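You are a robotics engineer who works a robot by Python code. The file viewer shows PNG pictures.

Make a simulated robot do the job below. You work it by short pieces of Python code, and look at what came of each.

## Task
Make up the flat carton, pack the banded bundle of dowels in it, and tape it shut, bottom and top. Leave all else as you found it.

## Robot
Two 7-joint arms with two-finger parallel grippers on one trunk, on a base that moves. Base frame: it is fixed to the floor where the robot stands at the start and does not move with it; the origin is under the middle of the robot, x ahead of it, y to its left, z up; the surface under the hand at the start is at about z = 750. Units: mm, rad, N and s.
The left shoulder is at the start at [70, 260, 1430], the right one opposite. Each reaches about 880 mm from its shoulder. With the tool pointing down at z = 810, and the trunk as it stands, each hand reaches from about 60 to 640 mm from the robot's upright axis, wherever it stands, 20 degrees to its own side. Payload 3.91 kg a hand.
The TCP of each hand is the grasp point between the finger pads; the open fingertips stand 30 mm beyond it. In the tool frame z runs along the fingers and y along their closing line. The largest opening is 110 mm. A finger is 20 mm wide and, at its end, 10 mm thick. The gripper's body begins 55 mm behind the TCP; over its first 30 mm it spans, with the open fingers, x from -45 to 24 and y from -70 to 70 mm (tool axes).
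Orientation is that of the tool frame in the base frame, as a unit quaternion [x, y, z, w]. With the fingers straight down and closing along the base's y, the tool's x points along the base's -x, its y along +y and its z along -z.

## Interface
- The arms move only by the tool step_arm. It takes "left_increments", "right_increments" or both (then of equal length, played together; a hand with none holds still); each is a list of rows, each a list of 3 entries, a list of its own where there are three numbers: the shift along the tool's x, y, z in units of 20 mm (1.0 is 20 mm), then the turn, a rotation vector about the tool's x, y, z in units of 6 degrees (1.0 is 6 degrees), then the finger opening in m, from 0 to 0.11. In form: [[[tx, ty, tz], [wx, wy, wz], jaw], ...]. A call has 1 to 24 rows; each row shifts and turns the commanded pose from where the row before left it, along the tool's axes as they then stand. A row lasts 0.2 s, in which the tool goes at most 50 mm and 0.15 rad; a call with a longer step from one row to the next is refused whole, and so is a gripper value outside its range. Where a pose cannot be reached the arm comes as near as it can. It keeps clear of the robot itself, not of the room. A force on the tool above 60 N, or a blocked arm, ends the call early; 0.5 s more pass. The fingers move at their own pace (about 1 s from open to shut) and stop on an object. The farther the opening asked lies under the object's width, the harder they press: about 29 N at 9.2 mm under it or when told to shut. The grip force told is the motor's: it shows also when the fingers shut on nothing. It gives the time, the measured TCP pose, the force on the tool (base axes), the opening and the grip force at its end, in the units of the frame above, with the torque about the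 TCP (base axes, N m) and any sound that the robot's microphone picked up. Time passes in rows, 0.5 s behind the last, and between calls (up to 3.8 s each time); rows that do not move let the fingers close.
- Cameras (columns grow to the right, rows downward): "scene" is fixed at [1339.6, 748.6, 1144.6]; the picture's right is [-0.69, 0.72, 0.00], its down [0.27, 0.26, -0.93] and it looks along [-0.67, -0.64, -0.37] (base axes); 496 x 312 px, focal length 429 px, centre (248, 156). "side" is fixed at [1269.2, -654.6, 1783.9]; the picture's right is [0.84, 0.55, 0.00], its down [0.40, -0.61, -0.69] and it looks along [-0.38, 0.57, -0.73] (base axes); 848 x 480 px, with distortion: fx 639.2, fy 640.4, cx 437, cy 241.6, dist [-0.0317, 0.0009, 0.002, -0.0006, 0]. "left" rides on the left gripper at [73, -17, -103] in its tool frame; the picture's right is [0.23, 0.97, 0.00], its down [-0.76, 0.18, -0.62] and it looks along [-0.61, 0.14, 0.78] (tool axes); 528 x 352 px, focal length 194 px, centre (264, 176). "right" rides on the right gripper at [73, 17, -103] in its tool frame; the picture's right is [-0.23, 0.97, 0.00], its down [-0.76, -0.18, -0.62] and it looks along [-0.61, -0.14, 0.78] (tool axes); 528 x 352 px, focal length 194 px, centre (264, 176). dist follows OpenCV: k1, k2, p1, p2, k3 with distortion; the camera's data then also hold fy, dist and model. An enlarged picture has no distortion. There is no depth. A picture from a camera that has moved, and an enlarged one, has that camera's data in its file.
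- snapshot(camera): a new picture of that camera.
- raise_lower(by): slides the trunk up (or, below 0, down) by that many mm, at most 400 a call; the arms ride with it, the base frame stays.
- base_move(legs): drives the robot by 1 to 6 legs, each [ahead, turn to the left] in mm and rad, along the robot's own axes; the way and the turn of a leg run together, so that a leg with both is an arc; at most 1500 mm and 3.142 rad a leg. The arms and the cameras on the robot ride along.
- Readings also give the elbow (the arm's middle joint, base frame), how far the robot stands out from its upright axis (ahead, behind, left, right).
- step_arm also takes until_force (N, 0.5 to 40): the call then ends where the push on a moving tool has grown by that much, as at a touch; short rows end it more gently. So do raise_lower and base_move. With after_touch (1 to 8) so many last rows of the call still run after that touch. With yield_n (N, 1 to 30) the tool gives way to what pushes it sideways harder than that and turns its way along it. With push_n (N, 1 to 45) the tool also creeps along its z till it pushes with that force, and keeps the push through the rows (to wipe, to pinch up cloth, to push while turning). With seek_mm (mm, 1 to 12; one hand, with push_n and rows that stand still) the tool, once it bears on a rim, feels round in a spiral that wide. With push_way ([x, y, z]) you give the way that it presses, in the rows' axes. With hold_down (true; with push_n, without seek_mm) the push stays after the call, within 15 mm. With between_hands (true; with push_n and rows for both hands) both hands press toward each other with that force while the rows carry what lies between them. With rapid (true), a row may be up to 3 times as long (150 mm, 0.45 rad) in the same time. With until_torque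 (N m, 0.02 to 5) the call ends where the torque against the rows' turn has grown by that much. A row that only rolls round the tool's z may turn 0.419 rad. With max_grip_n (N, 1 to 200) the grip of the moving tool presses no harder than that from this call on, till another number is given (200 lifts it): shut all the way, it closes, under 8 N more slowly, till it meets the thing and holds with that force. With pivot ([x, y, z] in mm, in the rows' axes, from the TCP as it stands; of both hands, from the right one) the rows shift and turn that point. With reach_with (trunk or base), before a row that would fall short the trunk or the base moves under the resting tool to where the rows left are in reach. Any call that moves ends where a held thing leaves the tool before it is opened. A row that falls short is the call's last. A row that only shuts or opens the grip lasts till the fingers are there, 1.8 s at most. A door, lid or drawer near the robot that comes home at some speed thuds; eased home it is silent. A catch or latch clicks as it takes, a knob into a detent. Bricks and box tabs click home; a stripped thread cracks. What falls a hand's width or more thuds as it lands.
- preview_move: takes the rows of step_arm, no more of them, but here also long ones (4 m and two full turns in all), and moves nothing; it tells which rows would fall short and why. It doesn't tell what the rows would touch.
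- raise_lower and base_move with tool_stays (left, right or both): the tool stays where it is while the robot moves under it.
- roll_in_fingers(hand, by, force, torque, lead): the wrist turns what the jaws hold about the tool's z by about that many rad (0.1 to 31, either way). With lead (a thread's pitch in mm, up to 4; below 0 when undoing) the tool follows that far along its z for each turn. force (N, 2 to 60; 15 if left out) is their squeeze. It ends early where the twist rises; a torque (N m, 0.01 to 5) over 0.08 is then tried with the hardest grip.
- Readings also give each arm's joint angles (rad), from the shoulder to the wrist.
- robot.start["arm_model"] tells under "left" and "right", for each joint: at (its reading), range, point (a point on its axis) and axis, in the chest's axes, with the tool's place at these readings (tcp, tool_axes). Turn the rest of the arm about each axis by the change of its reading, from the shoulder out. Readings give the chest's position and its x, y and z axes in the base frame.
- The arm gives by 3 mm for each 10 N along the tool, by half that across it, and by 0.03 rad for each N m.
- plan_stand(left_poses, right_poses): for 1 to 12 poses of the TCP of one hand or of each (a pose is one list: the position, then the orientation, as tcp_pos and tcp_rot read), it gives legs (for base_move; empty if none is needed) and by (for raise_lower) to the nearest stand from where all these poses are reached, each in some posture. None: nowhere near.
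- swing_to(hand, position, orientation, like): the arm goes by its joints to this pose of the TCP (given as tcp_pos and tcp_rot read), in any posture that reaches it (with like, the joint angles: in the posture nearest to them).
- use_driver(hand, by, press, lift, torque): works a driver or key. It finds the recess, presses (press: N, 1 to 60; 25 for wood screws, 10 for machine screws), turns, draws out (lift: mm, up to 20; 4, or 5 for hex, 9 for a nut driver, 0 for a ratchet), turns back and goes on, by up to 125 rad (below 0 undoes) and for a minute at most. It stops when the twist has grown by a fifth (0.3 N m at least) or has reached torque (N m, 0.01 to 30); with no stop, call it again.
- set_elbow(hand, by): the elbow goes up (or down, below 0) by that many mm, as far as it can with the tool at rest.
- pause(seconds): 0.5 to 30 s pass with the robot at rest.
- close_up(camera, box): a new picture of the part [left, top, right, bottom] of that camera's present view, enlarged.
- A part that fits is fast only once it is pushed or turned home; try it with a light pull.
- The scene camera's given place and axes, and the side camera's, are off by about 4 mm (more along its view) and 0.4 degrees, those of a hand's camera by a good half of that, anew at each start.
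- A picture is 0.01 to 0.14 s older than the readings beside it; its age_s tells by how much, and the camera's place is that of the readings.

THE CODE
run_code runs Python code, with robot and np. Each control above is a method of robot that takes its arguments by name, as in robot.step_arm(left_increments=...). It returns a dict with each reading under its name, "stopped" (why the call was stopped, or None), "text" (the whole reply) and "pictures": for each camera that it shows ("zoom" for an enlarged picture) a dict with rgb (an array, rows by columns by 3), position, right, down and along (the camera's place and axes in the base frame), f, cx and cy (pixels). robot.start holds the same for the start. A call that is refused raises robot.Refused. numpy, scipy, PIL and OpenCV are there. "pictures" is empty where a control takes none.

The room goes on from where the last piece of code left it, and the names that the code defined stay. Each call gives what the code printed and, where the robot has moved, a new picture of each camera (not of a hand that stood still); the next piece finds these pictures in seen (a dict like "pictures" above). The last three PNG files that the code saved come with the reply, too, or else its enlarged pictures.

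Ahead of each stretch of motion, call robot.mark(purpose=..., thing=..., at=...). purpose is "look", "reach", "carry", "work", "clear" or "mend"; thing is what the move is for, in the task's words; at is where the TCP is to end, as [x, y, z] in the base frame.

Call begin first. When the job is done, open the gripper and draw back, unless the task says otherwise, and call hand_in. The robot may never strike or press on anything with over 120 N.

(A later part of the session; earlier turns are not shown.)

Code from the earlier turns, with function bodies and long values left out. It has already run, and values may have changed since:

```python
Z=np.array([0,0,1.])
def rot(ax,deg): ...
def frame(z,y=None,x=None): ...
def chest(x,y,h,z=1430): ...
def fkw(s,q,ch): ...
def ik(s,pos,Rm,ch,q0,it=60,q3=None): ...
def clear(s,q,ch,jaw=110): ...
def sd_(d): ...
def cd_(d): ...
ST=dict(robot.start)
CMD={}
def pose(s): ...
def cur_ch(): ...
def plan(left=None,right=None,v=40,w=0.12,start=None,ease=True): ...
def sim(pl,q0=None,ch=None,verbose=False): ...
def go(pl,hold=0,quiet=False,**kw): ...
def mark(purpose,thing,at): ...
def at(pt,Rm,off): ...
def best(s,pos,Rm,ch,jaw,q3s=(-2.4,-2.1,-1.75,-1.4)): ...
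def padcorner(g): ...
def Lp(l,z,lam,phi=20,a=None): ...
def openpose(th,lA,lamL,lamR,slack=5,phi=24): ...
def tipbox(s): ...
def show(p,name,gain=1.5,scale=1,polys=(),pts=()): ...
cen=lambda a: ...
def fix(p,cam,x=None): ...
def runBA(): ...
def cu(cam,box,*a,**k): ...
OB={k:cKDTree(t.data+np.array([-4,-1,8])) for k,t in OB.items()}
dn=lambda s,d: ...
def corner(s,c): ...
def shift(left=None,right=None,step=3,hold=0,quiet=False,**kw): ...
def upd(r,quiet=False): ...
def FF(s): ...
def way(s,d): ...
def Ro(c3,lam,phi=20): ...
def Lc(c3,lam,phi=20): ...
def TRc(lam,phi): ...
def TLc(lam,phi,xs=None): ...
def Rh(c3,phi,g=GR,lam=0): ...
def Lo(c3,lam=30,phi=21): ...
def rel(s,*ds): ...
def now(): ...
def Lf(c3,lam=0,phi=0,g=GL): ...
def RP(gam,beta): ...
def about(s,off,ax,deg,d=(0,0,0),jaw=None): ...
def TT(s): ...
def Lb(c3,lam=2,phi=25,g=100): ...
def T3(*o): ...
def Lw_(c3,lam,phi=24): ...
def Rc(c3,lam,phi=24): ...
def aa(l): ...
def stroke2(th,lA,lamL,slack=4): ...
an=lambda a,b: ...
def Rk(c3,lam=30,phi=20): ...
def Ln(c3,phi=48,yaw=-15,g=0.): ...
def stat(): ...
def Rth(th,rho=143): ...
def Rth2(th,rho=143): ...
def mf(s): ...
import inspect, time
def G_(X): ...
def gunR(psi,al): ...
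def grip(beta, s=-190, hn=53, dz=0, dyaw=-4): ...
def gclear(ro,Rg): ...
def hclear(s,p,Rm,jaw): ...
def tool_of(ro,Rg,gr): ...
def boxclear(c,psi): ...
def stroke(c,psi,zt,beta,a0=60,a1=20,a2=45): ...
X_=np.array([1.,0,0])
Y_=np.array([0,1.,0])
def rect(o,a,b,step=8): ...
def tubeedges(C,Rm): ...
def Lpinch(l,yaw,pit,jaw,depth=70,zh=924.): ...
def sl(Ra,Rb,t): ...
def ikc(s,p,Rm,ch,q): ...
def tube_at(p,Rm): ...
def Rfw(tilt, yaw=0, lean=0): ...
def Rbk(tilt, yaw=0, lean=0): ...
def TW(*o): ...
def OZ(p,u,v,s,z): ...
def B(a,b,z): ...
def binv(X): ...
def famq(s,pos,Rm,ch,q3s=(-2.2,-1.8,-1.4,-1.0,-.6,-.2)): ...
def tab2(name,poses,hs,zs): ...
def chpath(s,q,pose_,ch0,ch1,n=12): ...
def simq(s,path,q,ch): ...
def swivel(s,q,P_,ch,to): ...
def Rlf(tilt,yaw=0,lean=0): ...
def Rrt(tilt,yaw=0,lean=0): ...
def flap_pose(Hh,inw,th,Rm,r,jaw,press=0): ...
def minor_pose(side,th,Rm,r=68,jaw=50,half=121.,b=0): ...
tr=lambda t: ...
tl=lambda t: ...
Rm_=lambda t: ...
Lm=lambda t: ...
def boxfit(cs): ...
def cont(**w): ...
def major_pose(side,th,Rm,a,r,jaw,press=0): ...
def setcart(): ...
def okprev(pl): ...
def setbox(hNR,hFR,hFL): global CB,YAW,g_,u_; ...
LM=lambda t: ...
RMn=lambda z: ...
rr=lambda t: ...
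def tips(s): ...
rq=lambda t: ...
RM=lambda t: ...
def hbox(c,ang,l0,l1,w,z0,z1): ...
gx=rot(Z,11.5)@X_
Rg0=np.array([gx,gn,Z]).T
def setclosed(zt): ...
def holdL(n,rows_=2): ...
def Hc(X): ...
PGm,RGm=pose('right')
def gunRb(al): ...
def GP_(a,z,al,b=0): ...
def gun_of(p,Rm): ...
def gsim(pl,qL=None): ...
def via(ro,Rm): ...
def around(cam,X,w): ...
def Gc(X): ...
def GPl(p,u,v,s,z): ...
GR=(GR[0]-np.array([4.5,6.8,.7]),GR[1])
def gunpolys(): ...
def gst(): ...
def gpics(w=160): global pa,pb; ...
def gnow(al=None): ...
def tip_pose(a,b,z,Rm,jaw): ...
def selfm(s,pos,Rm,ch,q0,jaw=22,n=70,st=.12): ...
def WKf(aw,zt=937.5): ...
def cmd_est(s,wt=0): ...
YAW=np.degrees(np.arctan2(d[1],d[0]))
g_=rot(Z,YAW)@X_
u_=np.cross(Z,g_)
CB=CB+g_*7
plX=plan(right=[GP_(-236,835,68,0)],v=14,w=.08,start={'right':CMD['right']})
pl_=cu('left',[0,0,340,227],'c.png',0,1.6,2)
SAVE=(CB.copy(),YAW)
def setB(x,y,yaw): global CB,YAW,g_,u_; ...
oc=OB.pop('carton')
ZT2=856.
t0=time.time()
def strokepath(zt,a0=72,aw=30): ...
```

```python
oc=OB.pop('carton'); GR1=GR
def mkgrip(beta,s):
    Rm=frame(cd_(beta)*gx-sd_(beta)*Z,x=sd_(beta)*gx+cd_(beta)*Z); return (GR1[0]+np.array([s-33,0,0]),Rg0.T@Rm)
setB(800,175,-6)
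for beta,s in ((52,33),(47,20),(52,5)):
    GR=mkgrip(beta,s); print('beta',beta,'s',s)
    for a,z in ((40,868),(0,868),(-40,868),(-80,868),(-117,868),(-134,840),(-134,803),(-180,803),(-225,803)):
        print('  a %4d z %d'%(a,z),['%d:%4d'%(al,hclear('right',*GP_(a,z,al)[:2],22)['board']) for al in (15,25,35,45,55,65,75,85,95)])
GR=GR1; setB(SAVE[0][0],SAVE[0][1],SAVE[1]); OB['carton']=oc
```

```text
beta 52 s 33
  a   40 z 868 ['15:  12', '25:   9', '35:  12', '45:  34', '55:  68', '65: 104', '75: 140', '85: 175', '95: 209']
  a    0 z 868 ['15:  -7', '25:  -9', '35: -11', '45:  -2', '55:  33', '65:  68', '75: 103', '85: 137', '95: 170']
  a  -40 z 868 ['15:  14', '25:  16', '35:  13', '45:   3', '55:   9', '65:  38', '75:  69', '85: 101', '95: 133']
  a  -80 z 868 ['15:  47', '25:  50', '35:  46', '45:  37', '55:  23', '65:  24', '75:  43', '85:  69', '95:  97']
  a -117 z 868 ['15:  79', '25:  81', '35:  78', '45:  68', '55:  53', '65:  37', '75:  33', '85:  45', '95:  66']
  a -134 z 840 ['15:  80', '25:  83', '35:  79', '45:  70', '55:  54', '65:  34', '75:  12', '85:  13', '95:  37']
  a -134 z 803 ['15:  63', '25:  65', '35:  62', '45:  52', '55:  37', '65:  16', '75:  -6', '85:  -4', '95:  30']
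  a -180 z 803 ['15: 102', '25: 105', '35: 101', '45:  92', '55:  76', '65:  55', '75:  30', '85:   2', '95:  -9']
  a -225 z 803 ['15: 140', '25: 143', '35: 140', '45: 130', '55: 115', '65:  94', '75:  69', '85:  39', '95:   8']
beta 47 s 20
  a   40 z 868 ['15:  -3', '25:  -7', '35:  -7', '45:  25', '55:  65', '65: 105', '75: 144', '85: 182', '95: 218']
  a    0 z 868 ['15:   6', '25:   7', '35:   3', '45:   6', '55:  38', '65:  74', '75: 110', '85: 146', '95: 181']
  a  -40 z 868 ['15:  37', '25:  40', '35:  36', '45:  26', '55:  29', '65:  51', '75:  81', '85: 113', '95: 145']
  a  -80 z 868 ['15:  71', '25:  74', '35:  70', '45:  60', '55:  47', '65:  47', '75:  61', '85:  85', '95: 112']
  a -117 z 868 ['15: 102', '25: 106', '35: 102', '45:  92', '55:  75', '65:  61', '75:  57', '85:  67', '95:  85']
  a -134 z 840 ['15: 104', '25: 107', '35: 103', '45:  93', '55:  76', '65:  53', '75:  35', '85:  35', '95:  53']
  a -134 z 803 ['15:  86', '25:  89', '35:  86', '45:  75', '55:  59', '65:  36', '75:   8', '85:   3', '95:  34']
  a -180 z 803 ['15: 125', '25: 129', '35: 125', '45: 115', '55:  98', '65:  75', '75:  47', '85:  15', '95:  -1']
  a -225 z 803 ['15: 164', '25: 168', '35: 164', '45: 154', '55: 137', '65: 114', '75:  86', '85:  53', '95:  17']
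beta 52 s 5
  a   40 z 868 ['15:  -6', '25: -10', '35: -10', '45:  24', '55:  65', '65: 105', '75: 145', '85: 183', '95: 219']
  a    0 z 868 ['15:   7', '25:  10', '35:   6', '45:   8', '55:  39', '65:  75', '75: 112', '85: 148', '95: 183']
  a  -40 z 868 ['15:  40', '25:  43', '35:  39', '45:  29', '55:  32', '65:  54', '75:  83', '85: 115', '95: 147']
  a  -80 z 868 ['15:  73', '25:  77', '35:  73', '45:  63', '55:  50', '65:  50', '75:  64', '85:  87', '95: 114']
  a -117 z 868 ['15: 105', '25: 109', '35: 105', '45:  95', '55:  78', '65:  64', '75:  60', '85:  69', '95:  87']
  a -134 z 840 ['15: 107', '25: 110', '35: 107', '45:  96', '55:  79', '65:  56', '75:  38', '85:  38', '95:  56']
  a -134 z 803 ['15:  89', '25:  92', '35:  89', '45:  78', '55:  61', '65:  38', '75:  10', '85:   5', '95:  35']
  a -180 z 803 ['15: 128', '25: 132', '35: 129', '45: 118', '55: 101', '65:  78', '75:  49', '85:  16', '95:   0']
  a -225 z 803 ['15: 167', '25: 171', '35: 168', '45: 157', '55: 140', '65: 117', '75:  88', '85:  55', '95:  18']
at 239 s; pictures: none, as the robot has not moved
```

```python
def flip_pose(s,c,phi,lean,jaw=80,gap=0,half=87.):
    # c: point on the box's mid plane between the contacts; phi: box pitch; lean>0: wrist toward the closed end
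    sg=1 if s=='left' else -1
    Rb=rot(u_,-phi); up=Rb@Z
    zt=-sg*u_*cd_(lean)-up*sd_(lean); Rm=frame(zt,x=-up)
    e=10. if lean>=0 else -10.
    pt=np.array(c)+sg*u_*(half+gap)-up*e
    return (at(pt,Rm,[e,0,30]),Rm,jaw)
def flip_way(c0,c1):
    out=[]
    for phi,lean,z,t in ((0,20,c0[2]+22,0),(22,20,922,.1),(50,20,932,.25),(90,16,925,.45),(125,2,925,.65),(155,-13,900,.85),(176,-20,c1[2]+24,1),(180,-20,c1[2]+10,1)):
        c=np.array(c0)*(1-t)+np.array(c1)*t; c[2]=z; out.append((c,phi,lean))
    return out
ZC=866.
BOXP=np.vstack([rect((-122,sy*87,750-ZC),(244,0,0),(0,0,188)) for sy in (-1,1)]+[rect((sx*122,-87,750-ZC),(0,174,0),(0,0,188)) for sx in (-1,1)])
c0=B(0,0,ZC); c1=np.array([800.,178,750+937.5-ZC]); FW=flip_way(c0,c1)
for c,phi,lean in FW:
    P=c+BOXP@(rot(u_,-phi)@rot(Z,YAW)).T; print(phi,round(P[:,2].min()-750),{k:round(OB[k].query(P)[0].min()) for k in ('board','bottle','dowels','mallet')})
oc=OB.pop('carton')
for hh in (8,15,22):
  for zc in (1220,1290):
    ch=chest(168,-3,hh,zc); print('== h',hh,zc)
    for s in ('left','right'):
        st=flip_pose(s,c0,0,20); path=plan(**{s:[flip_pose(s,*w) for w in FW]},start={s:st})[s]
        for q3 in (-1.6,-1.95):
            q0,e=ik(s,st[0],st[1],ch,[1.3,.6,q3,1.3,-.6,.3,.9],q3=q3)
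            q,mm,me,qs=simq(s,path,q0,ch); qs=np.array([q0]+qs); cl_=[clear(s,q,ch,80) for q in qs]
            print('  ',s,q3,'e0 %d err %d margin %.2f q4min %.2f step %.2f'%(e,me,mm,qs[:,3].min(),np.abs(np.diff(qs,axis=0)).max()),{k:min(c[k] for c in cl_) for k in ('board','bottle','mallet','table')},q0.round(1),q.round(1))
OB['carton']=oc
```

```text
0 22 {'board': 100, 'bottle': 58, 'dowels': 142, 'mallet': 135}
22 19 {'board': 94, 'bottle': 50, 'dowels': 120, 'mallet': 135}
50 14 {'board': 120, 'bottle': 40, 'dowels': 168, 'mallet': 137}
90 53 {'board': 115, 'bottle': 96, 'dowels': 160, 'mallet': 134}
125 34 {'board': 78, 'bottle': 52, 'dowels': 141, 'mallet': 143}
155 33 {'board': 94, 'bottle': 17, 'dowels': 175, 'mallet': 139}
176 15 {'board': 86, 'bottle': 27, 'dowels': 170, 'mallet': 134}
180 10 {'board': 90, 'bottle': 31, 'dowels': 168, 'mallet': 134}
== h 8 1220
   left -1.6 e0 107 err 47 margin 0.01 q4min 0.04 step 0.66 {'board': 236, 'bottle': 51, 'mallet': 45, 'table': 82} [ 1.3  0.4 -1.6  0.6 -0.7  1.3  0.6] [ 1.1  0.2 -2.   0.1  0.   1.7 -2.1]
   left -1.95 e0 50 err 47 margin 0.01 q4min 0.04 step 0.52 {'board': 240, 'bottle': 51, 'mallet': 35, 'table': 82} [ 1.2  0.2 -2.   0.2 -0.1  1.6  1. ] [ 1.1  0.2 -2.   0.1  0.   1.7 -2.1]
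   right -1.6 e0 0 err 0 margin 0.35 q4min 1.13 step 0.15 {'board': -39, 'bottle': 195, 'mallet': 303, 'table': 67} [ 1.1  0.4 -1.6  1.1 -0.2  0.5  1. ] [ 1.3  0.3 -2.2  1.2  0.4  0.4 -1.7]
   right -1.95 e0 0 err 0 margin 0.35 q4min 1.13 step 0.15 {'board': -27, 'bottle': 195, 'mallet': 303, 'table': 67} [ 1.3  0.4 -2.   1.1  0.1  0.5  1.3] [ 1.3  0.3 -2.2  1.2  0.4  0.4 -1.7]
== h 8 1290
   left -1.6 e0 111 err 75 margin 0.01 q4min 0.04 step 0.72 {'board': 221, 'bottle': 42, 'mallet': 56, 'table': 99} [ 1.2  0.3 -1.6  0.5 -0.7  1.2  0.4] [ 1.   0.2 -2.   0.1  0.   1.6 -2.2]
   left -1.95 e0 86 err 72 margin 0.26 q4min 0.30 step 0.22 {'board': 219, 'bottle': 39, 'mallet': 51, 'table': 101} [ 1.1  0.3 -2.   0.3  0.2  1.5  1.2] [ 1.1  0.3 -2.   0.4  0.   1.5 -2.2]
   right -1.6 e0 0 err 0 margin 0.35 q4min 0.82 step 0.16 {'board': -39, 'bottle': 195, 'mallet': 303, 'table': 67} [ 1.   0.3 -1.6  0.9 -0.2  0.6  0.9] [ 1.1  0.2 -2.2  0.8  0.5  0.5 -1.7]
   right -1.95 e0 0 err 0 margin 0.35 q4min 0.74 step 0.16 {'board': -36, 'bottle': 195, 'mallet': 303, 'table': 67} [ 1.1  0.3 -2.   0.9  0.2  0.6  1.3] [ 1.1  0.2 -2.2  0.8  0.5  0.5 -1.7]
== h 15 1220
   left -1.6 e0 141 err 74 margin 0.05 q4min 0.09 step 0.53 {'board': 222, 'bottle': 45, 'mallet': 55, 'table': 94} [ 1.3  0.2 -1.6  0.5 -0.5  1.3  0.7] [ 1.2  0.1 -2.   0.1  0.   1.7 -2.1]
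   left -1.95 e0 77 err 70 margin 0.25 q4min 0.25 step 0.19 {'board': 219, 'bottle': 41, 'mallet': 46, 'table': 95} [ 1.2  0.1 -2.   0.2  0.2  1.6  1.3] [ 1.2  0.2 -2.   0.4  0.   1.5 -2.1]
   right -1.6 e0 0 err 0 margin 0.35 q4min 1.31 step 0.14 {'board': -39, 'bottle': 195, 'mallet': 303, 'table': 67} [ 1.1  0.6 -1.6  1.3 -0.1  0.4  1.1] [ 1.3  0.5 -2.2  1.3  0.4  0.3 -1.8]
   right -1.95 e0 0 err 0 margin 0.35 q4min 1.30 step 0.14 {'board': -14, 'bottle': 195, 'mallet': 303, 'table': 67} [ 1.3  0.6 -2.   1.3  0.2  0.4  1.3] [ 1.3  0.5 -2.2  1.3  0.4  0.3 -1.8]
== h 15 1290
   left -1.6 e0 147 err 100 margin 0.08 q4min 0.12 step 0.60 {'board': 205, 'bottle': 24, 'mallet': 72, 'table': 113} [ 1.2  0.3 -1.6  0.7 -0.3  1.2  0.8] [ 1.1  0.1 -2.   0.1  0.   1.6 -2.2]
   left -1.95 e0 130 err 100 margin 0.01 q4min 0.04 step 0.13 {'board': 170, 'bottle': 22, 'mallet': 73, 'table': 107} [ 1.1 -0.  -2.   0.  -0.   1.7  1. ] [ 1.1  0.  -2.   0.   0.   1.7 -2.2]
   right -1.6 e0 0 err 0 margin 0.35 q4min 1.04 step 0.15 {'board': -37, 'bottle': 195, 'mallet': 303, 'table': 67} [ 1.   0.5 -1.6  1.1 -0.1  0.5  1. ] [ 1.1  0.4 -2.2  1.   0.5  0.4 -1.7]
   right -1.95 e0 0 err 0 margin 0.35 q4min 1.00 step 0.15 {'board': -17, 'bottle': 195, 'mallet': 303, 'table': 67} [ 1.1  0.5 -2.   1.1  0.2  0.5  1.2] [ 1.1  0.4 -2.2  1.   0.5  0.4 -1.7]
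== h 22 1220
   left -1.6 e0 176 err 101 margin 0.29 q4min 0.34 step 0.42 {'board': 202, 'bottle': 22, 'mallet': 72, 'table': 110} [ 1.3  0.1 -1.6  0.4 -0.4  1.4  0.8] [ 1.2  0.  -2.   0.3  0.   1.5 -2.1]
   left -1.95 e0 127 err 102 margin 0.08 q4min 0.11 step 0.20 {'board': 188, 'bottle': 24, 'mallet': 63, 'table': 104} [ 1.2 -0.1 -2.   0.1 -0.2  1.7  0.9] [ 1.2 -0.  -2.1  0.1  0.   1.7 -2.1]
   right -1.6 e0 0 err 0 margin 0.35 q4min 1.45 step 0.13 {'board': -27, 'bottle': 195, 'mallet': 303, 'table': 67} [ 1.1  0.8 -1.6  1.5 -0.1  0.3  1.1] [ 1.3  0.7 -2.2  1.4  0.5  0.3 -1.8]
   right -1.95 e0 0 err 0 margin 0.35 q4min 1.44 step 0.14 {'board': -3, 'bottle': 195, 'mallet': 303, 'table': 67} [ 1.2  0.8 -2.   1.5  0.2  0.3  1.3] [ 1.3  0.7 -2.2  1.4  0.5  0.3 -1.8]
== h 22 1290
   left -1.6 e0 164 err 127 margin 0.07 q4min 0.10 step 0.60 {'board': 191, 'bottle': 8, 'mallet': 92, 'table': 131} [ 1.2  0.2 -1.6  0.7 -0.4  1.1  0.8] [ 1.1 -0.  -2.1  0.1  0.   1.6 -2.2]
   left -1.95 e0 131 err 127 margin 0.01 q4min 0.04 step 0.13 {'board': 168, 'bottle': 7, 'mallet': 90, 'table': 124} [ 1.1 -0.1 -2.   0.   0.1  1.7  1.1] [ 1.1 -0.1 -2.1  0.   0.   1.6 -2.2]
   right -1.6 e0 0 err 0 margin 0.35 q4min 1.20 step 0.14 {'board': -27, 'bottle': 195, 'mallet': 303, 'table': 67} [ 1.   0.7 -1.6  1.3 -0.   0.4  1. ] [ 1.1  0.6 -2.2  1.2  0.6  0.3 -1.8]
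   right -1.95 e0 0 err 0 margin 0.35 q4min 1.17 step 0.14 {'board': -6, 'bottle': 195, 'mallet': 303, 'table': 67} [ 1.1  0.7 -2.   1.2  0.3  0.4  1.2] [ 1.1  0.6 -2.2  1.2  0.6  0.3 -1.8]
at 239 s; pictures: none, as the robot has not moved
```

```python
def flip_pose(s,c,phi,lean,yaw,jaw=80,gap=0,half=87.):
    sg=1 if s=='left' else -1; uu=rot(Z,yaw)@Y_
    Rb=rot(uu,-phi); up=Rb@Z
    zt=-sg*uu*cd_(lean)-up*sd_(lean); Rm=frame(zt,x=-up)
    e=10. if lean<=0 else -10.
    pt=np.array(c)+sg*uu*(half+gap)-up*e
    E=[Rm@np.array([x,0,30.]) for x in (-10,10)]; e=(-10.,10.)[int(np.argmin([sg*(x@uu) for x in E]))]
    pt=np.array(c)+sg*uu*(half+gap)-up*e
    return (at(pt,Rm,[e,0,30]),Rm,jaw)
ZC=868.
def flip_way(c0,c1,y0,y1,cm,ym,l0=48):
    ph=np.array([0,20,45,70,90,115,140,165,180.]); out=[]
    kx=[0,60,100,140,180]
    for f in ph:
        c=np.array([np.interp(f,kx,[c0[0],cm[0]+30,cm[0],cm[0]-12,c1[0]]),np.interp(f,kx,[c0[1],cm[1],cm[1],cm[1],c1[1]]),np.interp(f,[0,20,45,90,140,165,180],[c0[2]+25,950,cm[2]-10,cm[2],cm[2]-50,895,c1[2]+20])])
        out.append((c,f,np.interp(f,[0,20,100,165,180],[l0,l0-6,0,-l0+10,-l0]),np.interp(f,[0,70,140,180],[y0,ym,ym,y1])))
    return out
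def flip_eval(FW,c0,y0,ch,l0=48,pr=True):
    res={}
    for s in ('left','right'):
        st=flip_pose(s,c0,0,l0,y0); path=plan(**{s:[flip_pose(s,*w) for w in FW]},start={s:st},w=.14)[s]
        q0,e=ik(s,st[0],st[1],ch,[1.3,.6,-1.8,1.3,-.6,.3,.9],q3=-1.8)
        q,mm,me,qs=simq(s,path,q0,ch); qs=np.array([q0]+qs); cl_=[clear(s,q,ch,80) for q in qs[::2]]
        if pr: print('  ',s,'e0 %d err %d margin %.2f q4min %.2f step %.2f'%(e,me,mm,qs[:,3].min(),np.abs(np.diff(qs,axis=0)).max()),{k:min(c[k] for c in cl_) for k in ('board','bottle','mallet','table')},q0.round(1),q.round(1))
def flip_box(FW):
    m={}
    for c,phi,lean,yaw in FW:
        P=c+BOXP@(rot(Z,yaw)@rot(Y_,-phi)).T
        for k,v in [('table',P[:,2].min()-750)]+[(k,OB[k].query(P)[0].min()) for k in ('board','bottle')]: m[k]=min(m.get(k,1e9),round(v))
    return m
BOXP=np.vstack([rect((-122,sy*87,750-ZC),(244,0,0),(0,0,188)) for sy in (-1,1)]+[rect((sx*122,-87,750-ZC),(0,174,0),(0,0,188)) for sx in (-1,1)])
oc=OB.pop('carton'); c0=B(0,0,ZC); c1=np.array([800.,176,750+937.5-ZC])
for cm,ym in (((800,130,990),8),((815,110,980),12)):
    FW=flip_way(c0,c1,YAW,-5,cm,ym); print('=====',cm,ym,flip_box(FW))
    for hh,zc in ((4,1230),(9,1230),(4,1290)):
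        print(' h',hh,zc); flip_eval(FW,c0,YAW,chest(168,-3,hh,zc))
OB['carton']=oc
```

```text
===== (800, 130, 990) 8 {'table': 20, 'board': 49, 'bottle': 27}
 h 4 1230
   left e0 39 err 0 margin 0.04 q4min 0.34 step 0.80 {'board': 207, 'bottle': 84, 'mallet': 88, 'table': 88} [ 1.4  0.5 -1.8  0.8 -1.   0.8  0.4] [ 1.5  0.4 -2.2  0.7 -0.5  1.1 -2.5]
   right e0 0 err 74 margin 0.01 q4min 0.04 step 0.37 {'board': -15, 'bottle': 218, 'mallet': 303, 'table': 63} [ 1.4  0.2 -1.8  1.1 -0.6  0.3  1.2] [ 1.2 -0.2 -2.6  0.   0.4  1.1 -1.2]
 h 9 1230
   left e0 67 err 31 margin 0.01 q4min 0.04 step 0.86 {'board': 207, 'bottle': 85, 'mallet': 88, 'table': 88} [ 1.5  0.3 -1.8  0.7 -0.9  0.9  0.4] [ 1.4  0.2 -2.3  0.4 -0.4  1.3 -2.4]
   right e0 0 err 0 margin 0.35 q4min 0.72 step 0.27 {'board': 23, 'bottle': 203, 'mallet': 314, 'table': 88} [ 1.4  0.3 -1.8  1.2 -0.6  0.2  1.2] [ 1.5  0.3 -2.2  1.3 -0.2  0.2 -1.7]
 h 4 1290
   left e0 54 err 29 margin 0.01 q4min 0.04 step 0.66 {'board': 207, 'bottle': 85, 'mallet': 88, 'table': 88} [ 1.3  0.4 -1.8  0.7 -0.9  0.9  0.4] [ 1.3  0.3 -2.3  0.4 -0.3  1.2 -2.4]
   right e0 0 err 7 margin 0.20 q4min 0.24 step 0.45 {'board': 12, 'bottle': 203, 'mallet': 314, 'table': 88} [ 1.3  0.1 -1.8  0.9 -0.6  0.3  1.1] [ 1.4  0.1 -2.2  1.1 -0.2  0.3 -1.7]
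===== (815, 110, 980) 12 {'table': 20, 'board': 67, 'bottle': 32}
 h 4 1230
   left e0 39 err 0 margin 0.02 q4min 0.34 step 0.87 {'board': 195, 'bottle': 79, 'mallet': 88, 'table': 88} [ 1.4  0.5 -1.8  0.8 -1.   0.8  0.4] [ 1.5  0.4 -2.2  0.7 -0.5  1.1 -2.5]
   right e0 0 err 19 margin 0.24 q4min 0.27 step 0.45 {'board': 0, 'bottle': 203, 'mallet': 314, 'table': 88} [ 1.4  0.2 -1.8  1.1 -0.6  0.3  1.2] [ 1.5  0.2 -2.2  1.2 -0.2  0.3 -1.7]
 h 9 1230
   left e0 67 err 37 margin 0.01 q4min 0.04 step 0.86 {'board': 195, 'bottle': 88, 'mallet': 88, 'table': 88} [ 1.5  0.3 -1.8  0.7 -0.9  0.9  0.4] [ 1.4  0.2 -2.3  0.4 -0.4  1.3 -2.4]
   right e0 0 err 89 margin 0.01 q4min 0.04 step 0.39 {'board': -19, 'bottle': 218, 'mallet': 307, 'table': 59} [ 1.4  0.3 -1.8  1.2 -0.6  0.2  1.2] [ 1.2 -0.1 -2.6  0.   0.6  1.1 -1. ]
 h 4 1290
   left e0 54 err 33 margin 0.01 q4min 0.04 step 0.80 {'board': 195, 'bottle': 85, 'mallet': 88, 'table': 88} [ 1.3  0.4 -1.8  0.7 -0.9  0.9  0.4] [ 1.3  0.3 -2.3  0.4 -0.3  1.2 -2.3]
   right e0 0 err 41 margin 0.27 q4min 0.31 step 0.40 {'board': 15, 'bottle': 203, 'mallet': 314, 'table': 88} [ 1.3  0.1 -1.8  0.9 -0.6  0.3  1.1] [ 1.4  0.1 -2.2  1.1 -0.2  0.3 -1.7]
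at 239 s; pictures: none, as the robot has not moved
```

```python
PH0=24.; ZC=880.; AC=-13.; LN=52.
def flip_way(c0,c1,y0,y1,cm,ym):
    cm=np.array(cm,float); c0=np.array(c0); c1=np.array(c1)
    def mix(a,t,z): c=a*(1-t)+cm*t; c[2]=z; return c
    return [(c0+Z*30,0,LN,y0),(mix(c0,.25,c0[2]+120),12,LN-10,y0*.7+ym*.3),(mix(c0,.75,cm[2]-20),40,22,ym),(cm,75,0,ym),(cm,110,-16,ym),(mix(c1,.8,cm[2]-35),145,-32,ym),(mix(c1+[25,-10,0],.25,c1[2]+170),170,-LN+7,y1*.7+ym*.3),(c1+[8,-3,65],179,-LN,y1),(c1+Z*12,180,-LN,y1)]
def FP(s,c,phi,lean,yaw,gap=0): return flip_pose(s,c,phi+PH0,lean,yaw,jaw=70,gap=gap)
def flip_eval(FW,c0,y0,ch,q3=-1.8):
    for s in ('left','right'):
        st=FP(s,c0,0,LN,y0); path=plan(**{s:[FP(s,*w) for w in FW]},start={s:st},w=.14)[s]
        q0,e=ik(s,st[0],st[1],ch,[1.3,.6,q3,1.3,-.6,.3,.9],q3=q3)
        q,mm,me,qs=simq(s,path,q0,ch); qs=np.array([q0]+qs); cl_=[clear(s,q,ch,70) for q in qs]
        print('  ',s,'e0 %d err %d margin %.2f q4min %.2f q6 %.1f..%.1f step %.2f'%(e,me,mm,qs[:,3].min(),qs[:,5].min(),qs[:,5].max(),np.abs(np.diff(qs,axis=0)).max()),{k:min(c[k] for c in cl_) for k in ('board','bottle','mallet','table')},'at',np.argmin([c['board'] for c in cl_]),'/',len(qs),q0.round(1),q.round(1))
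BOXP=np.vstack([rect((-122-AC,sy*87,750-ZC),(244,0,0),(0,0,188)) for sy in (-1,1)]+[rect((sx*122-AC,-87,750-ZC),(0,174,0),(0,0,188)) for sx in (-1,1)])
oc=OB.pop('carton'); c0=B(AC,0,ZC); c1=np.array([813.,175,750+937.5-ZC])
for PH0 in (24.,12.):
  for cm,ym in (((750,150,1110),2),):
    FW=flip_way(c0,c1,YAW,-5,cm,ym); print('=====',PH0,cm,ym,flip_box(FW))
    for hh,zc in ((8,1270),(12,1270),(10,1330)):
        print(' h',hh,zc); flip_eval(FW,c0,YAW,chest(168,-3,hh,zc))
OB['carton']=oc
```

```text
===== 24.0 (750, 150, 1110) 2 {'table': 12, 'board': 40, 'bottle': 32}
 h 8 1270
   left e0 0 err 0 margin 0.35 q4min 0.90 q6 0.5..1.4 step 0.26 {'board': 229, 'bottle': 79, 'mallet': 70, 'table': 52} at 11 / 32 [ 1.4  0.5 -1.8  1.  -0.6  0.5  0.3] [ 1.4  0.4 -2.2  0.9 -0.1  0.7 -2.5]
   right e0 0 err 0 margin 0.35 q4min 1.39 q6 -0.4..0.7 step 0.15 {'board': 29, 'bottle': 213, 'mallet': 313, 'table': 52} at 31 / 32 [ 1.3  0.4 -1.8  1.5 -0.5 -0.3  1. ] [ 1.4  0.2 -2.2  1.4 -0.1 -0.3 -2. ]
 h 12 1270
   left e0 0 err 0 margin 0.35 q4min 0.75 q6 0.5..1.5 step 0.28 {'board': 229, 'bottle': 79, 'mallet': 70, 'table': 52} at 11 / 32 [ 1.4  0.4 -1.8  0.9 -0.6  0.6  0.3] [ 1.3  0.3 -2.2  0.7 -0.1  0.7 -2.5]
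   right e0 0 err 0 margin 0.35 q4min 1.47 q6 -0.4..0.7 step 0.16 {'board': 33, 'bottle': 213, 'mallet': 313, 'table': 52} at 31 / 32 [ 1.3  0.5 -1.8  1.6 -0.4 -0.4  1. ] [ 1.4  0.3 -2.2  1.5 -0.1 -0.3 -2. ]
 h 10 1330
   left e0 0 err 0 margin 0.35 q4min 0.47 q6 0.5..1.4 step 0.25 {'board': 229, 'bottle': 79, 'mallet': 70, 'table': 52} at 11 / 32 [ 1.2  0.4 -1.8  0.7 -0.6  0.6  0.2] [ 1.2  0.2 -2.2  0.5 -0.   0.8 -2.5]
   right e0 0 err 0 margin 0.35 q4min 1.25 q6 -0.4..0.7 step 0.15 {'board': 27, 'bottle': 213, 'mallet': 313, 'table': 52} at 31 / 32 [ 1.2  0.4 -1.8  1.4 -0.3 -0.3  0.9] [ 1.3  0.2 -2.2  1.3 -0.  -0.2 -2.1]
===== 12.0 (750, 150, 1110) 2 {'table': 12, 'board': 40, 'bottle': 32}
 h 8 1270
   left e0 0 err 0 margin 0.35 q4min 0.54 q6 0.5..1.5 step 0.24 {'board': 226, 'bottle': 93, 'mallet': 78, 'table': 60} at 11 / 32 [ 1.4  0.3 -1.8  0.5 -1.   0.8  0.1] [ 1.3  0.3 -2.2  0.6 -0.3  0.9 -2.5]
   right e0 0 err 0 margin 0.35 q4min 1.27 q6 -0.2..0.8 step 0.14 {'board': 60, 'bottle': 213, 'mallet': 313, 'table': 60} at 31 / 32 [ 1.4  0.3 -1.8  1.4 -0.6 -0.1  1.1] [ 1.4  0.2 -2.2  1.3 -0.2  0.  -1.8]
 h 12 1270
   left e0 19 err 0 margin 0.01 q4min 0.20 q6 0.2..1.6 step 0.71 {'board': 226, 'bottle': 82, 'mallet': 78, 'table': 60} at 11 / 32 [ 1.4  0.1 -1.8  0.3 -1.1  0.9 -0. ] [ 1.2  0.1 -2.3  0.2 -0.3  1.2 -2.5]
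   right e0 0 err 0 margin 0.35 q4min 1.36 q6 -0.2..0.8 step 0.14 {'board': 64, 'bottle': 213, 'mallet': 313, 'table': 60} at 31 / 32 [ 1.4  0.4 -1.8  1.5 -0.5 -0.1  1.2] [ 1.4  0.3 -2.2  1.4 -0.2 -0.  -1.8]
 h 10 1330
   left e0 21 err 17 margin 0.16 q4min 0.10 q6 0.3..1.6 step 0.60 {'board': 226, 'bottle': 78, 'mallet': 83, 'table': 69} at 11 / 32 [ 1.3  0.1 -1.8  0.1 -1.   0.9 -0.1] [ 1.2  0.2 -2.4  0.3 -0.   1.  -2.3]
   right e0 0 err 0 margin 0.35 q4min 1.14 q6 -0.2..0.8 step 0.15 {'board': 58, 'bottle': 213, 'mallet': 313, 'table': 60} at 31 / 32 [ 1.3  0.3 -1.8  1.3 -0.5 -0.1  1. ] [ 1.3  0.2 -2.2  1.1 -0.1  0.  -1.9]
at 239 s; pictures: none, as the robot has not moved
```

```python
PH0=20.
pa=cu('side',[380,130,580,310],'a.png',0,1.3,1.5); pb=cu('scene',[100,20,380,260],'b.png',0,1.7,2.5)
cr=CMD['right']; DZ=150
wr=[GP_(-215,920,66),GP_(-165,985,62,-10),via(B(-20,-120,1000),sl(cr[1],RGm,.25)),via((990,-150,985),sl(cr[1],RGm,.65)),(PGm+Z*(DZ+28),RGm,0)]
pL,RL=pose('left'); cl=cmd_est('left'); Lp=FP('left',c0,0,LN,YAW,gap=28)
wl=[(pL+Z*20+u_*5,RL,56)]+[(pL*(1-t)+(Lp[0]+Z*DZ)*t+Z*20*(1-t),sl(RL,Lp[1],t),56+14*t) for t in (.25,.5,.75,1)]
plM=plan(left=wl,right=wr,start={'left':cl,'right':cr}); qM=sim(plM,verbose=False); gsim(plM); okprev(plM)
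ch2=(cur_ch()[0]-Z*DZ,cur_ch()[1])
sim(plan(right=[(PGm,RGm,0)],start={'right':(PGm+Z*28,RGm,0)},v=10),q0=qM,ch=ch2); print(clear('left',qM['left'],ch2,70))
```

```text
sim left 22 rows err 0 margin 0.62 {'board': 232, 'bottle': 96, 'mallet': 189, 'dowels': 333, 'carton': 5, 'table': 192} end [ 1.37  0.51 -1.79  0.87 -0.73  0.66  0.24]
sim right 22 rows err 0 margin 0.31 {'board': 97, 'bottle': 106, 'mallet': 294, 'dowels': 282, 'carton': 168, 'table': 183} end [ 1.14  0.72 -1.7   1.17 -0.4  -0.34 -1.37]
   arm-arm 163
   gun {'board': 104, 'bottle': 46, 'mallet': 180, 'dowels': 177, 'carton': 39, 'table': 96, 'L': 77}
preview: every row is in reach
sim right 4 rows err 0 margin 0.86 {'board': 1, 'bottle': 537, 'mallet': 642, 'dowels': 250, 'carton': 317, 'table': 5} end [ 1.09  0.68 -1.71  1.09 -0.35 -0.3  -1.39]
   arm-arm 515
{'board': 319, 'bottle': 109, 'mallet': 105, 'dowels': 329, 'carton': 31, 'table': 115}
at 239 s; pictures: scene, side, a.png, b.png
```

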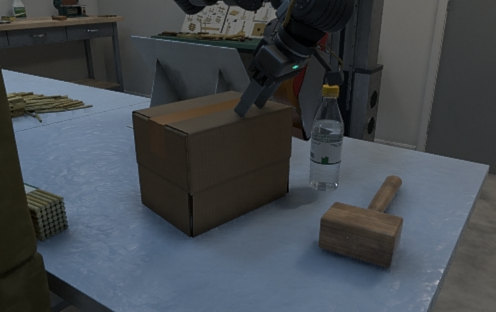

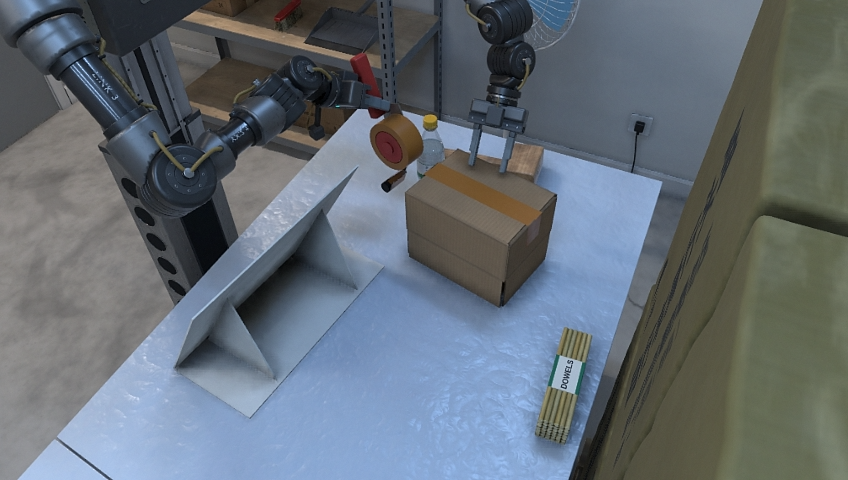

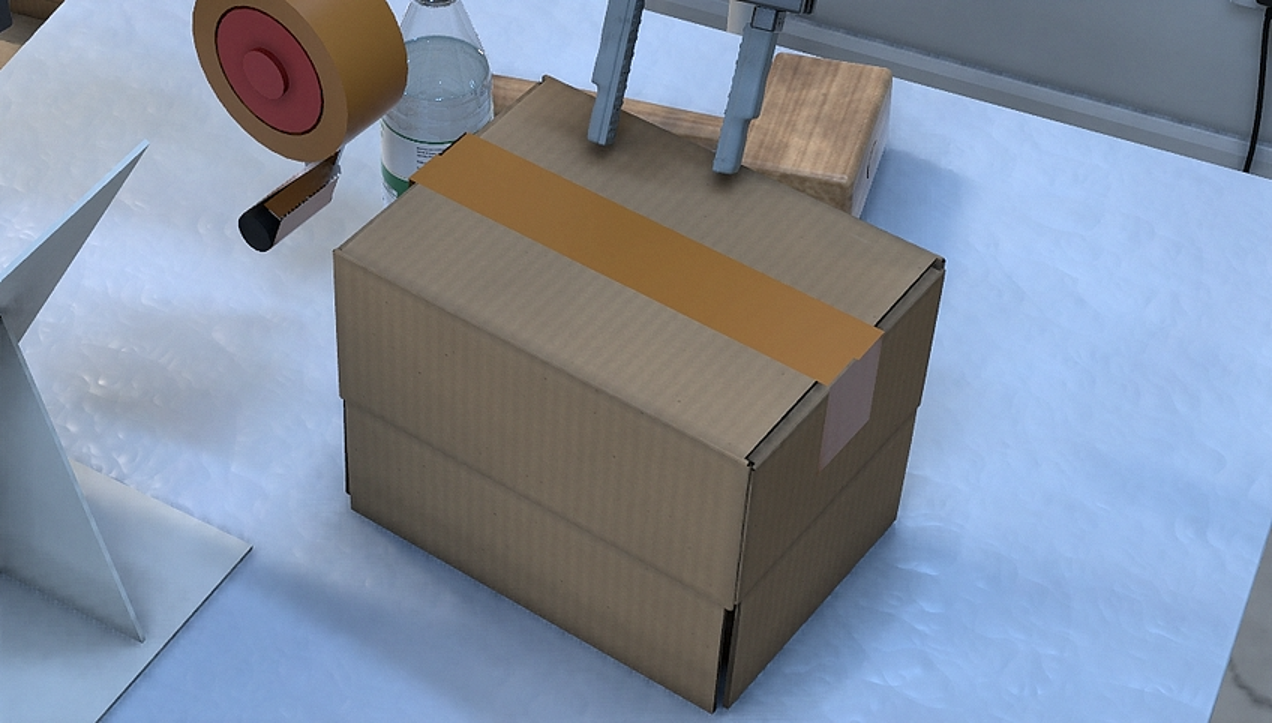

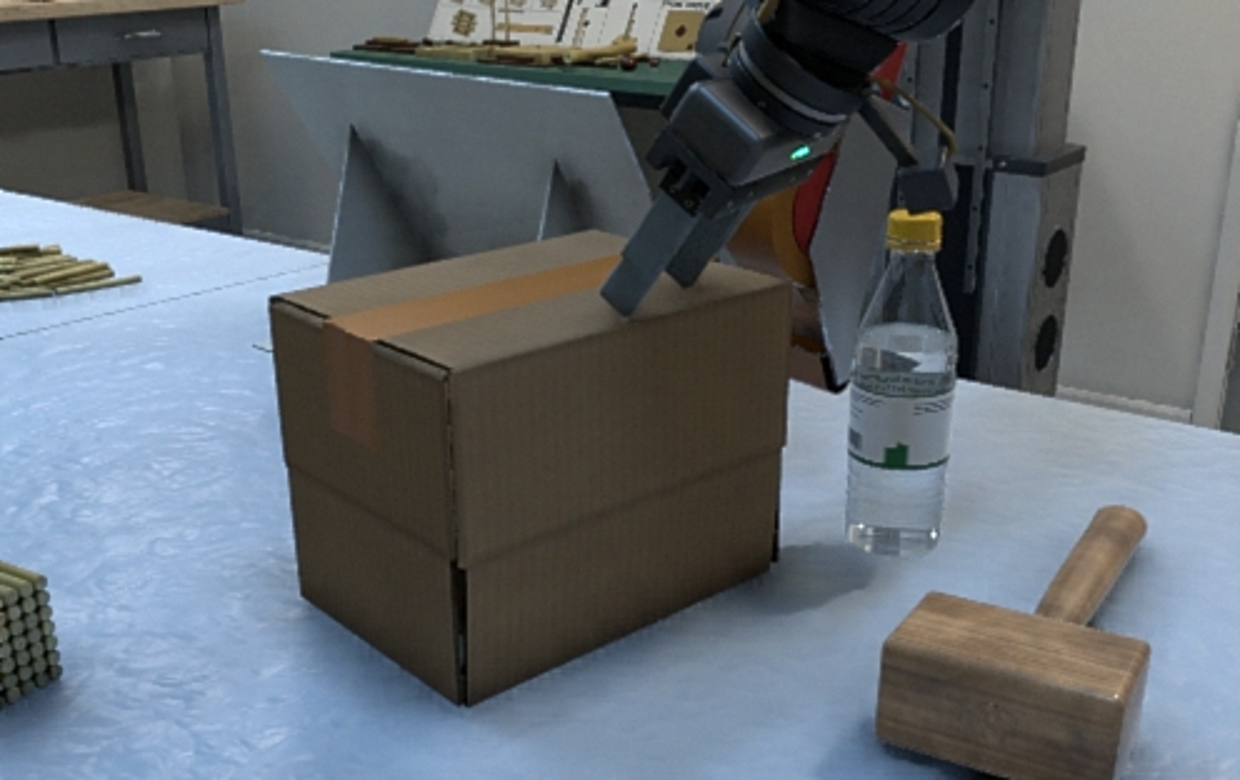

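```python
HUB=np.array([985.4,-246.3,0])
for da in (15,22):
    Rz_=rot(Z,da); PG2=HUB+Rz_@(PGm-HUB); RG2=Rz_@RGm
    wr=[GP_(-215,920,66),GP_(-165,985,62,-10),via(B(-20,-120,1000),sl(cr[1],RG2,.25)),via((990,-130,985),sl(cr[1],RG2,.65)),(PG2+Z*(DZ+28),RG2,0)]
    plM=plan(left=wl,right=wr,start={'left':cl,'right':cr}); qM=sim(plM,verbose=False); gsim(plM)
    sim(plan(right=[(PG2,RG2,0)],start={'right':(PG2+Z*28,RG2,0)},v=10),q0=qM,ch=ch2)
okprev(plM)
```

```text
sim left 23 rows err 0 margin 0.62 {'board': 232, 'bottle': 96, 'mallet': 189, 'dowels': 333, 'carton': 5, 'table': 192} end [ 1.37  0.51 -1.79  0.87 -0.73  0.66  0.24]
sim right 23 rows err 0 margin 0.38 {'board': 97, 'bottle': 106, 'mallet': 294, 'dowels': 283, 'carton': 168, 'table': 183} end [ 1.12  0.72 -1.64  0.98 -0.41 -0.02 -1.68]
   arm-arm 163
   gun {'board': 94, 'bottle': 46, 'mallet': 181, 'dowels': 163, 'carton': 39, 'table': 96, 'L': 77}
sim right 4 rows err 0 margin 0.84 {'board': 10, 'bottle': 573, 'mallet': 678, 'dowels': 250, 'carton': 352, 'table': 5} end [ 1.07  0.67 -1.64  0.88 -0.36  0.03 -1.7 ]
   arm-arm 514
sim left 24 rows err 0 margin 0.62 {'board': 232, 'bottle': 96, 'mallet': 189, 'dowels': 333, 'carton': 5, 'table': 192} end [ 1.37  0.51 -1.79  0.87 -0.73  0.66  0.24]
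sim right 24 rows err 0 margin 0.41 {'board': 97, 'bottle': 106, 'mallet': 294, 'dowels': 282, 'carton': 168, 'table': 183} end [ 1.12  0.68 -1.63  0.84 -0.44  0.16 -1.82]
   arm-arm 163
   gun {'board': 91, 'bottle': 46, 'mallet': 180, 'dowels': 157, 'carton': 39, 'table': 96, 'L': 77}
sim right 4 rows err 0 margin 0.67 {'board': 14, 'bottle': 590, 'mallet': 694, 'dowels': 250, 'carton': 366, 'table': 5} end [ 1.08  0.62 -1.64  0.71 -0.4   0.22 -1.85]
   arm-arm 511
preview: every row is in reach
at 239 s; pictures: scene, side
```

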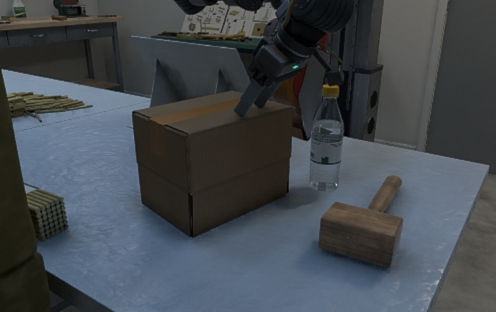

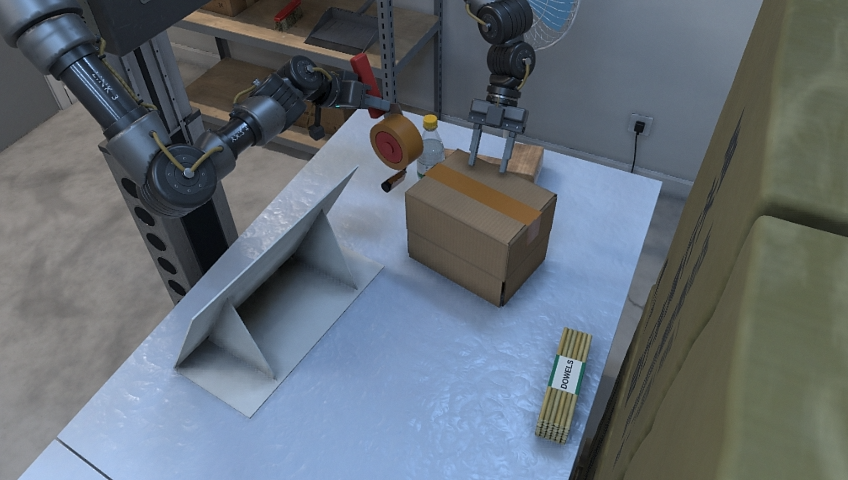

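```python
for hh in (7.1,10):
  for da in (0,10):
    Rz_=rot(Z,da); PG2=HUB+Rz_@(PGm-HUB); RG2=Rz_@RGm; ch=chest(168,-3,hh,1270)
    q,e=ik('right',PG2,RG2,ch,[1.1,.7,-2.15,1,0,-.3,-1.2],q3=-2.15); print(hh,da,q.round(2),round(e),clear('right',q,ch,22)['board'])
da=8; Rz_=rot(Z,da); PG2=HUB+Rz_@(PGm-HUB); RG2=Rz_@RGm
wr=[GP_(-215,920,66),GP_(-165,985,62,-10),via(B(-20,-120,1000),sl(cr[1],RG2,.25)),via((990,-140,985),sl(cr[1],RG2,.65)),(PG2+Z*(DZ+28),RG2,0)]
plM=plan(left=wl,right=wr,start={'left':cl,'right':cr})
mark('carry','tape gun',PG2)
r=go(plM); now(); print(ST['right_elbow'])
for q,e in swivel('right',np.array(ST['right_joint angles']),pose('right'),cur_ch(),-2.25): print(q.round(2),fkw('right',q,cur_ch())[2][3][0].round(),clear('right',q,(cur_ch()[0]-Z*(DZ+28),cur_ch()[1]),22)['board'])
pa=cu('side',[380,130,580,310],'a.png',0,1.3,1.5); pb=cu('scene',[100,20,380,260],'b.png',0,1.7,2.5)
```

```text
7.1 0 [ 1.27  0.61 -2.15  1.09 -0.2  -0.23 -1.09] 0 23
7.1 10 [ 1.25  0.62 -2.15  0.98 -0.13 -0.02 -1.27] 0 21
10 0 [ 1.27  0.69 -2.15  1.15 -0.18 -0.27 -1.09] 0 27
10 10 [ 1.25  0.71 -2.15  1.05 -0.12 -0.06 -1.27] 0 27
l [ 817.9  317.6 1056.3] F [0.6 0.1 0.1] T [0.04 0.01 0.02] gap 68.9 0.0 q [ 1.37  0.5  -1.8   0.83 -0.74  0.68  0.23]
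r [ 910.2 -303.9  957.7] F [-0.6 -0.6 -3.7] T [-0.18  0.28 -0.01] gap 21.8 28.8 q [ 1.13  0.72 -1.7   1.08 -0.37 -0.16 -1.52]
   err l [1.1 0.6 0.5] 0.7 deg
   err r [ 1.3 -2.8 -3.4] 0.2 deg
{'left': {'board': 293, 'bottle': 148, 'mallet': 228, 'dowels': 396, 'carton': 89, 'table': 265}, 'right': {'board': 131, 'bottle': 572, 'mallet': 694, 'dowels': 280, 'carton': 347, 'table': 180}}
[571.8, -445.1, 1285.3]
[ 1.13  0.72 -1.7   1.07 -0.37 -0.16 -1.52] [ 571. -443. 1286.] 5
[ 1.17  0.71 -1.8   1.07 -0.33 -0.14 -1.46] [ 575. -441. 1295.] 8
[ 1.21  0.7  -1.9   1.08 -0.29 -0.12 -1.4 ] [ 580. -438. 1303.] 11
[ 1.25  0.69 -2.    1.08 -0.25 -0.11 -1.34] [ 585. -435. 1311.] 14
[ 1.29  0.68 -2.1   1.09 -0.2  -0.1  -1.27] [ 591. -430. 1319.] 18
[ 1.33  0.66 -2.2   1.09 -0.16 -0.09 -1.21] [ 596. -425. 1326.] 21
at 245 s; pictures: scene, right, left, side, a.png, b.png
```

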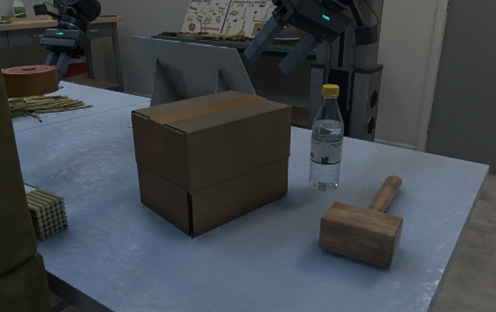

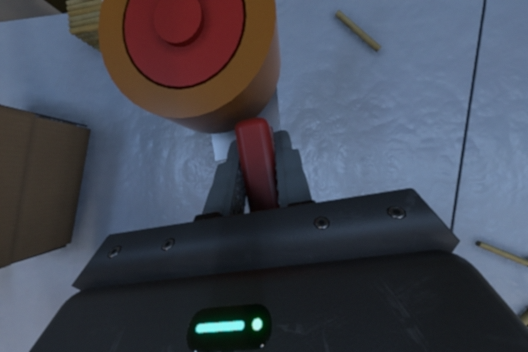

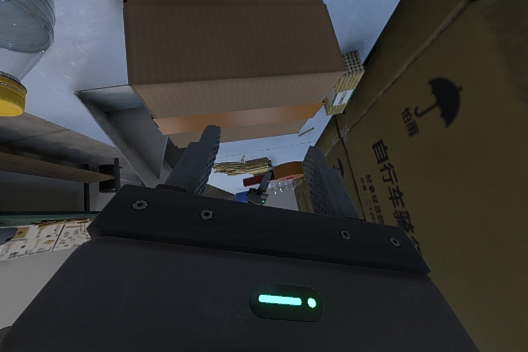

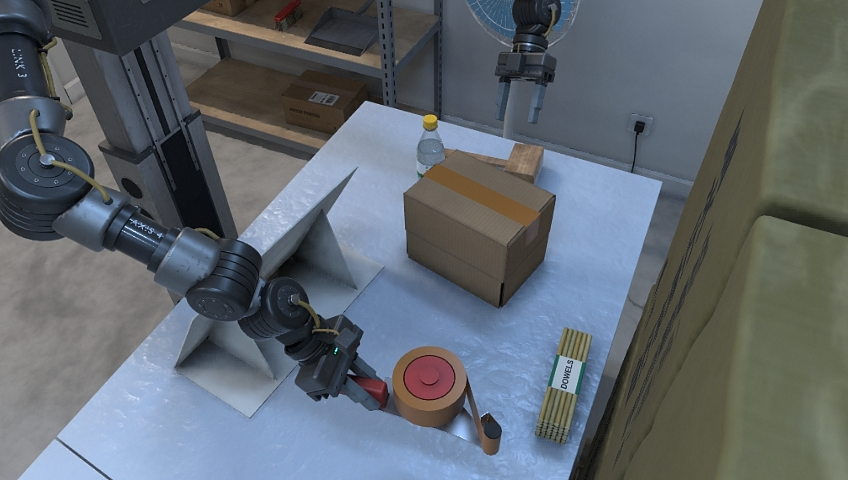

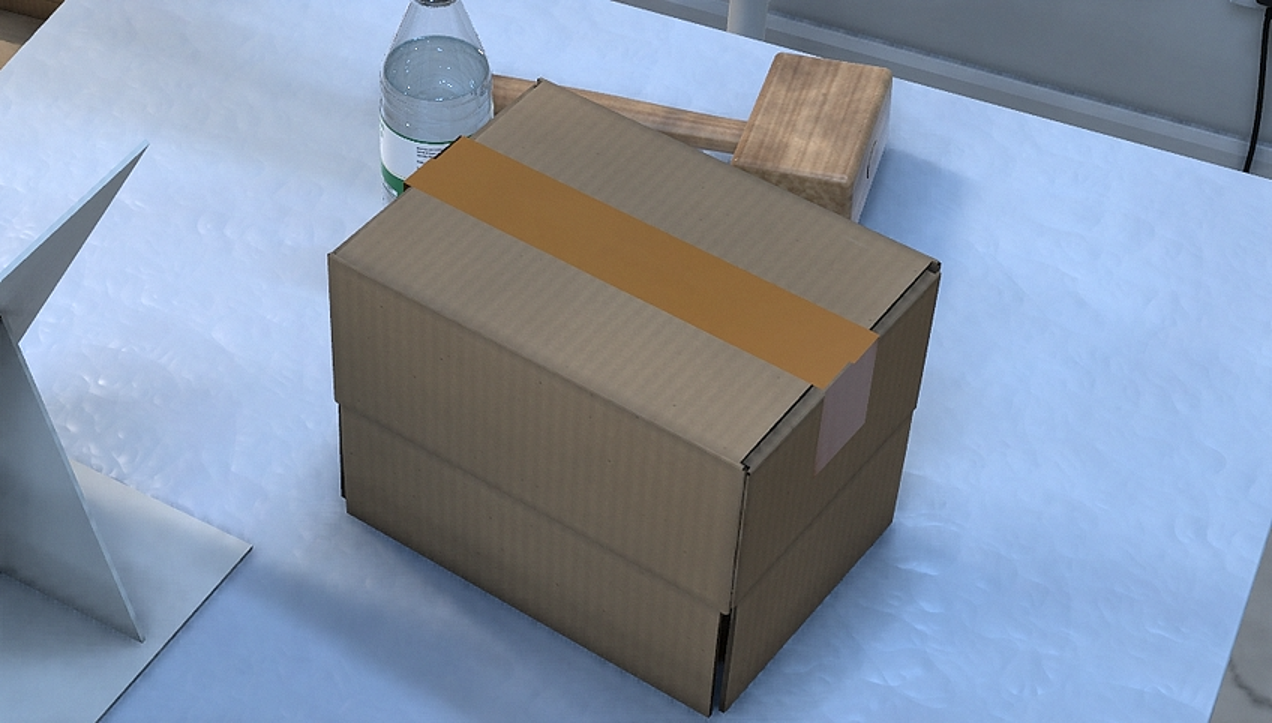

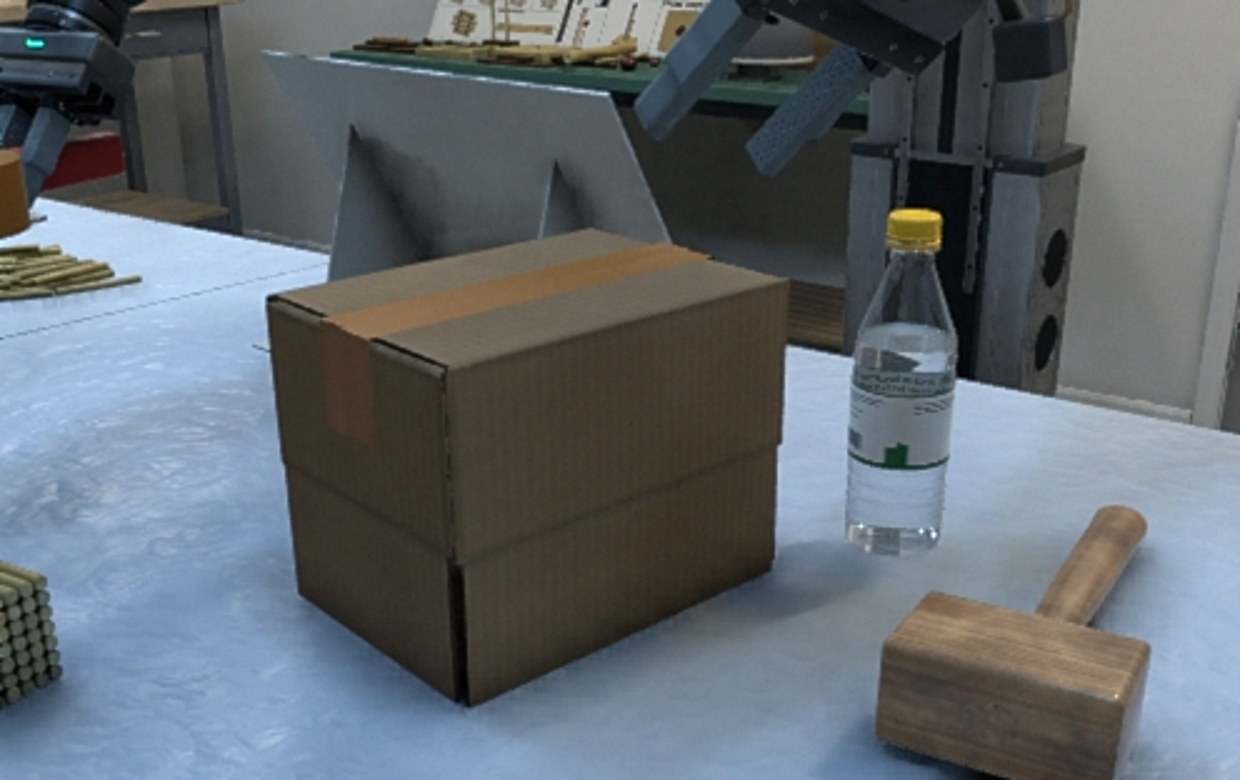

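```python
import inspect
from PIL import Image
for c in ['side','scene']:
    r=robot.snapshot(camera=c); im=r['pictures'][c]['rgb']; Image.fromarray(im).resize((im.shape[1]*3//2 if c=='side' else im.shape[1]*2,im.shape[0]*3//2 if c=='side' else im.shape[0]*2),Image.LANCZOS).save(f'/tmp/{c}.png')
a=robot.snapshot(camera='left')['pictures']['left']['rgb']; b=robot.snapshot(camera='right')['pictures']['right']['rgb']
Image.fromarray(np.hstack([a,b])).save('/tmp/hands.png')
```

```text
at 245 s; pictures: side.png, scene.png, hands.png
```

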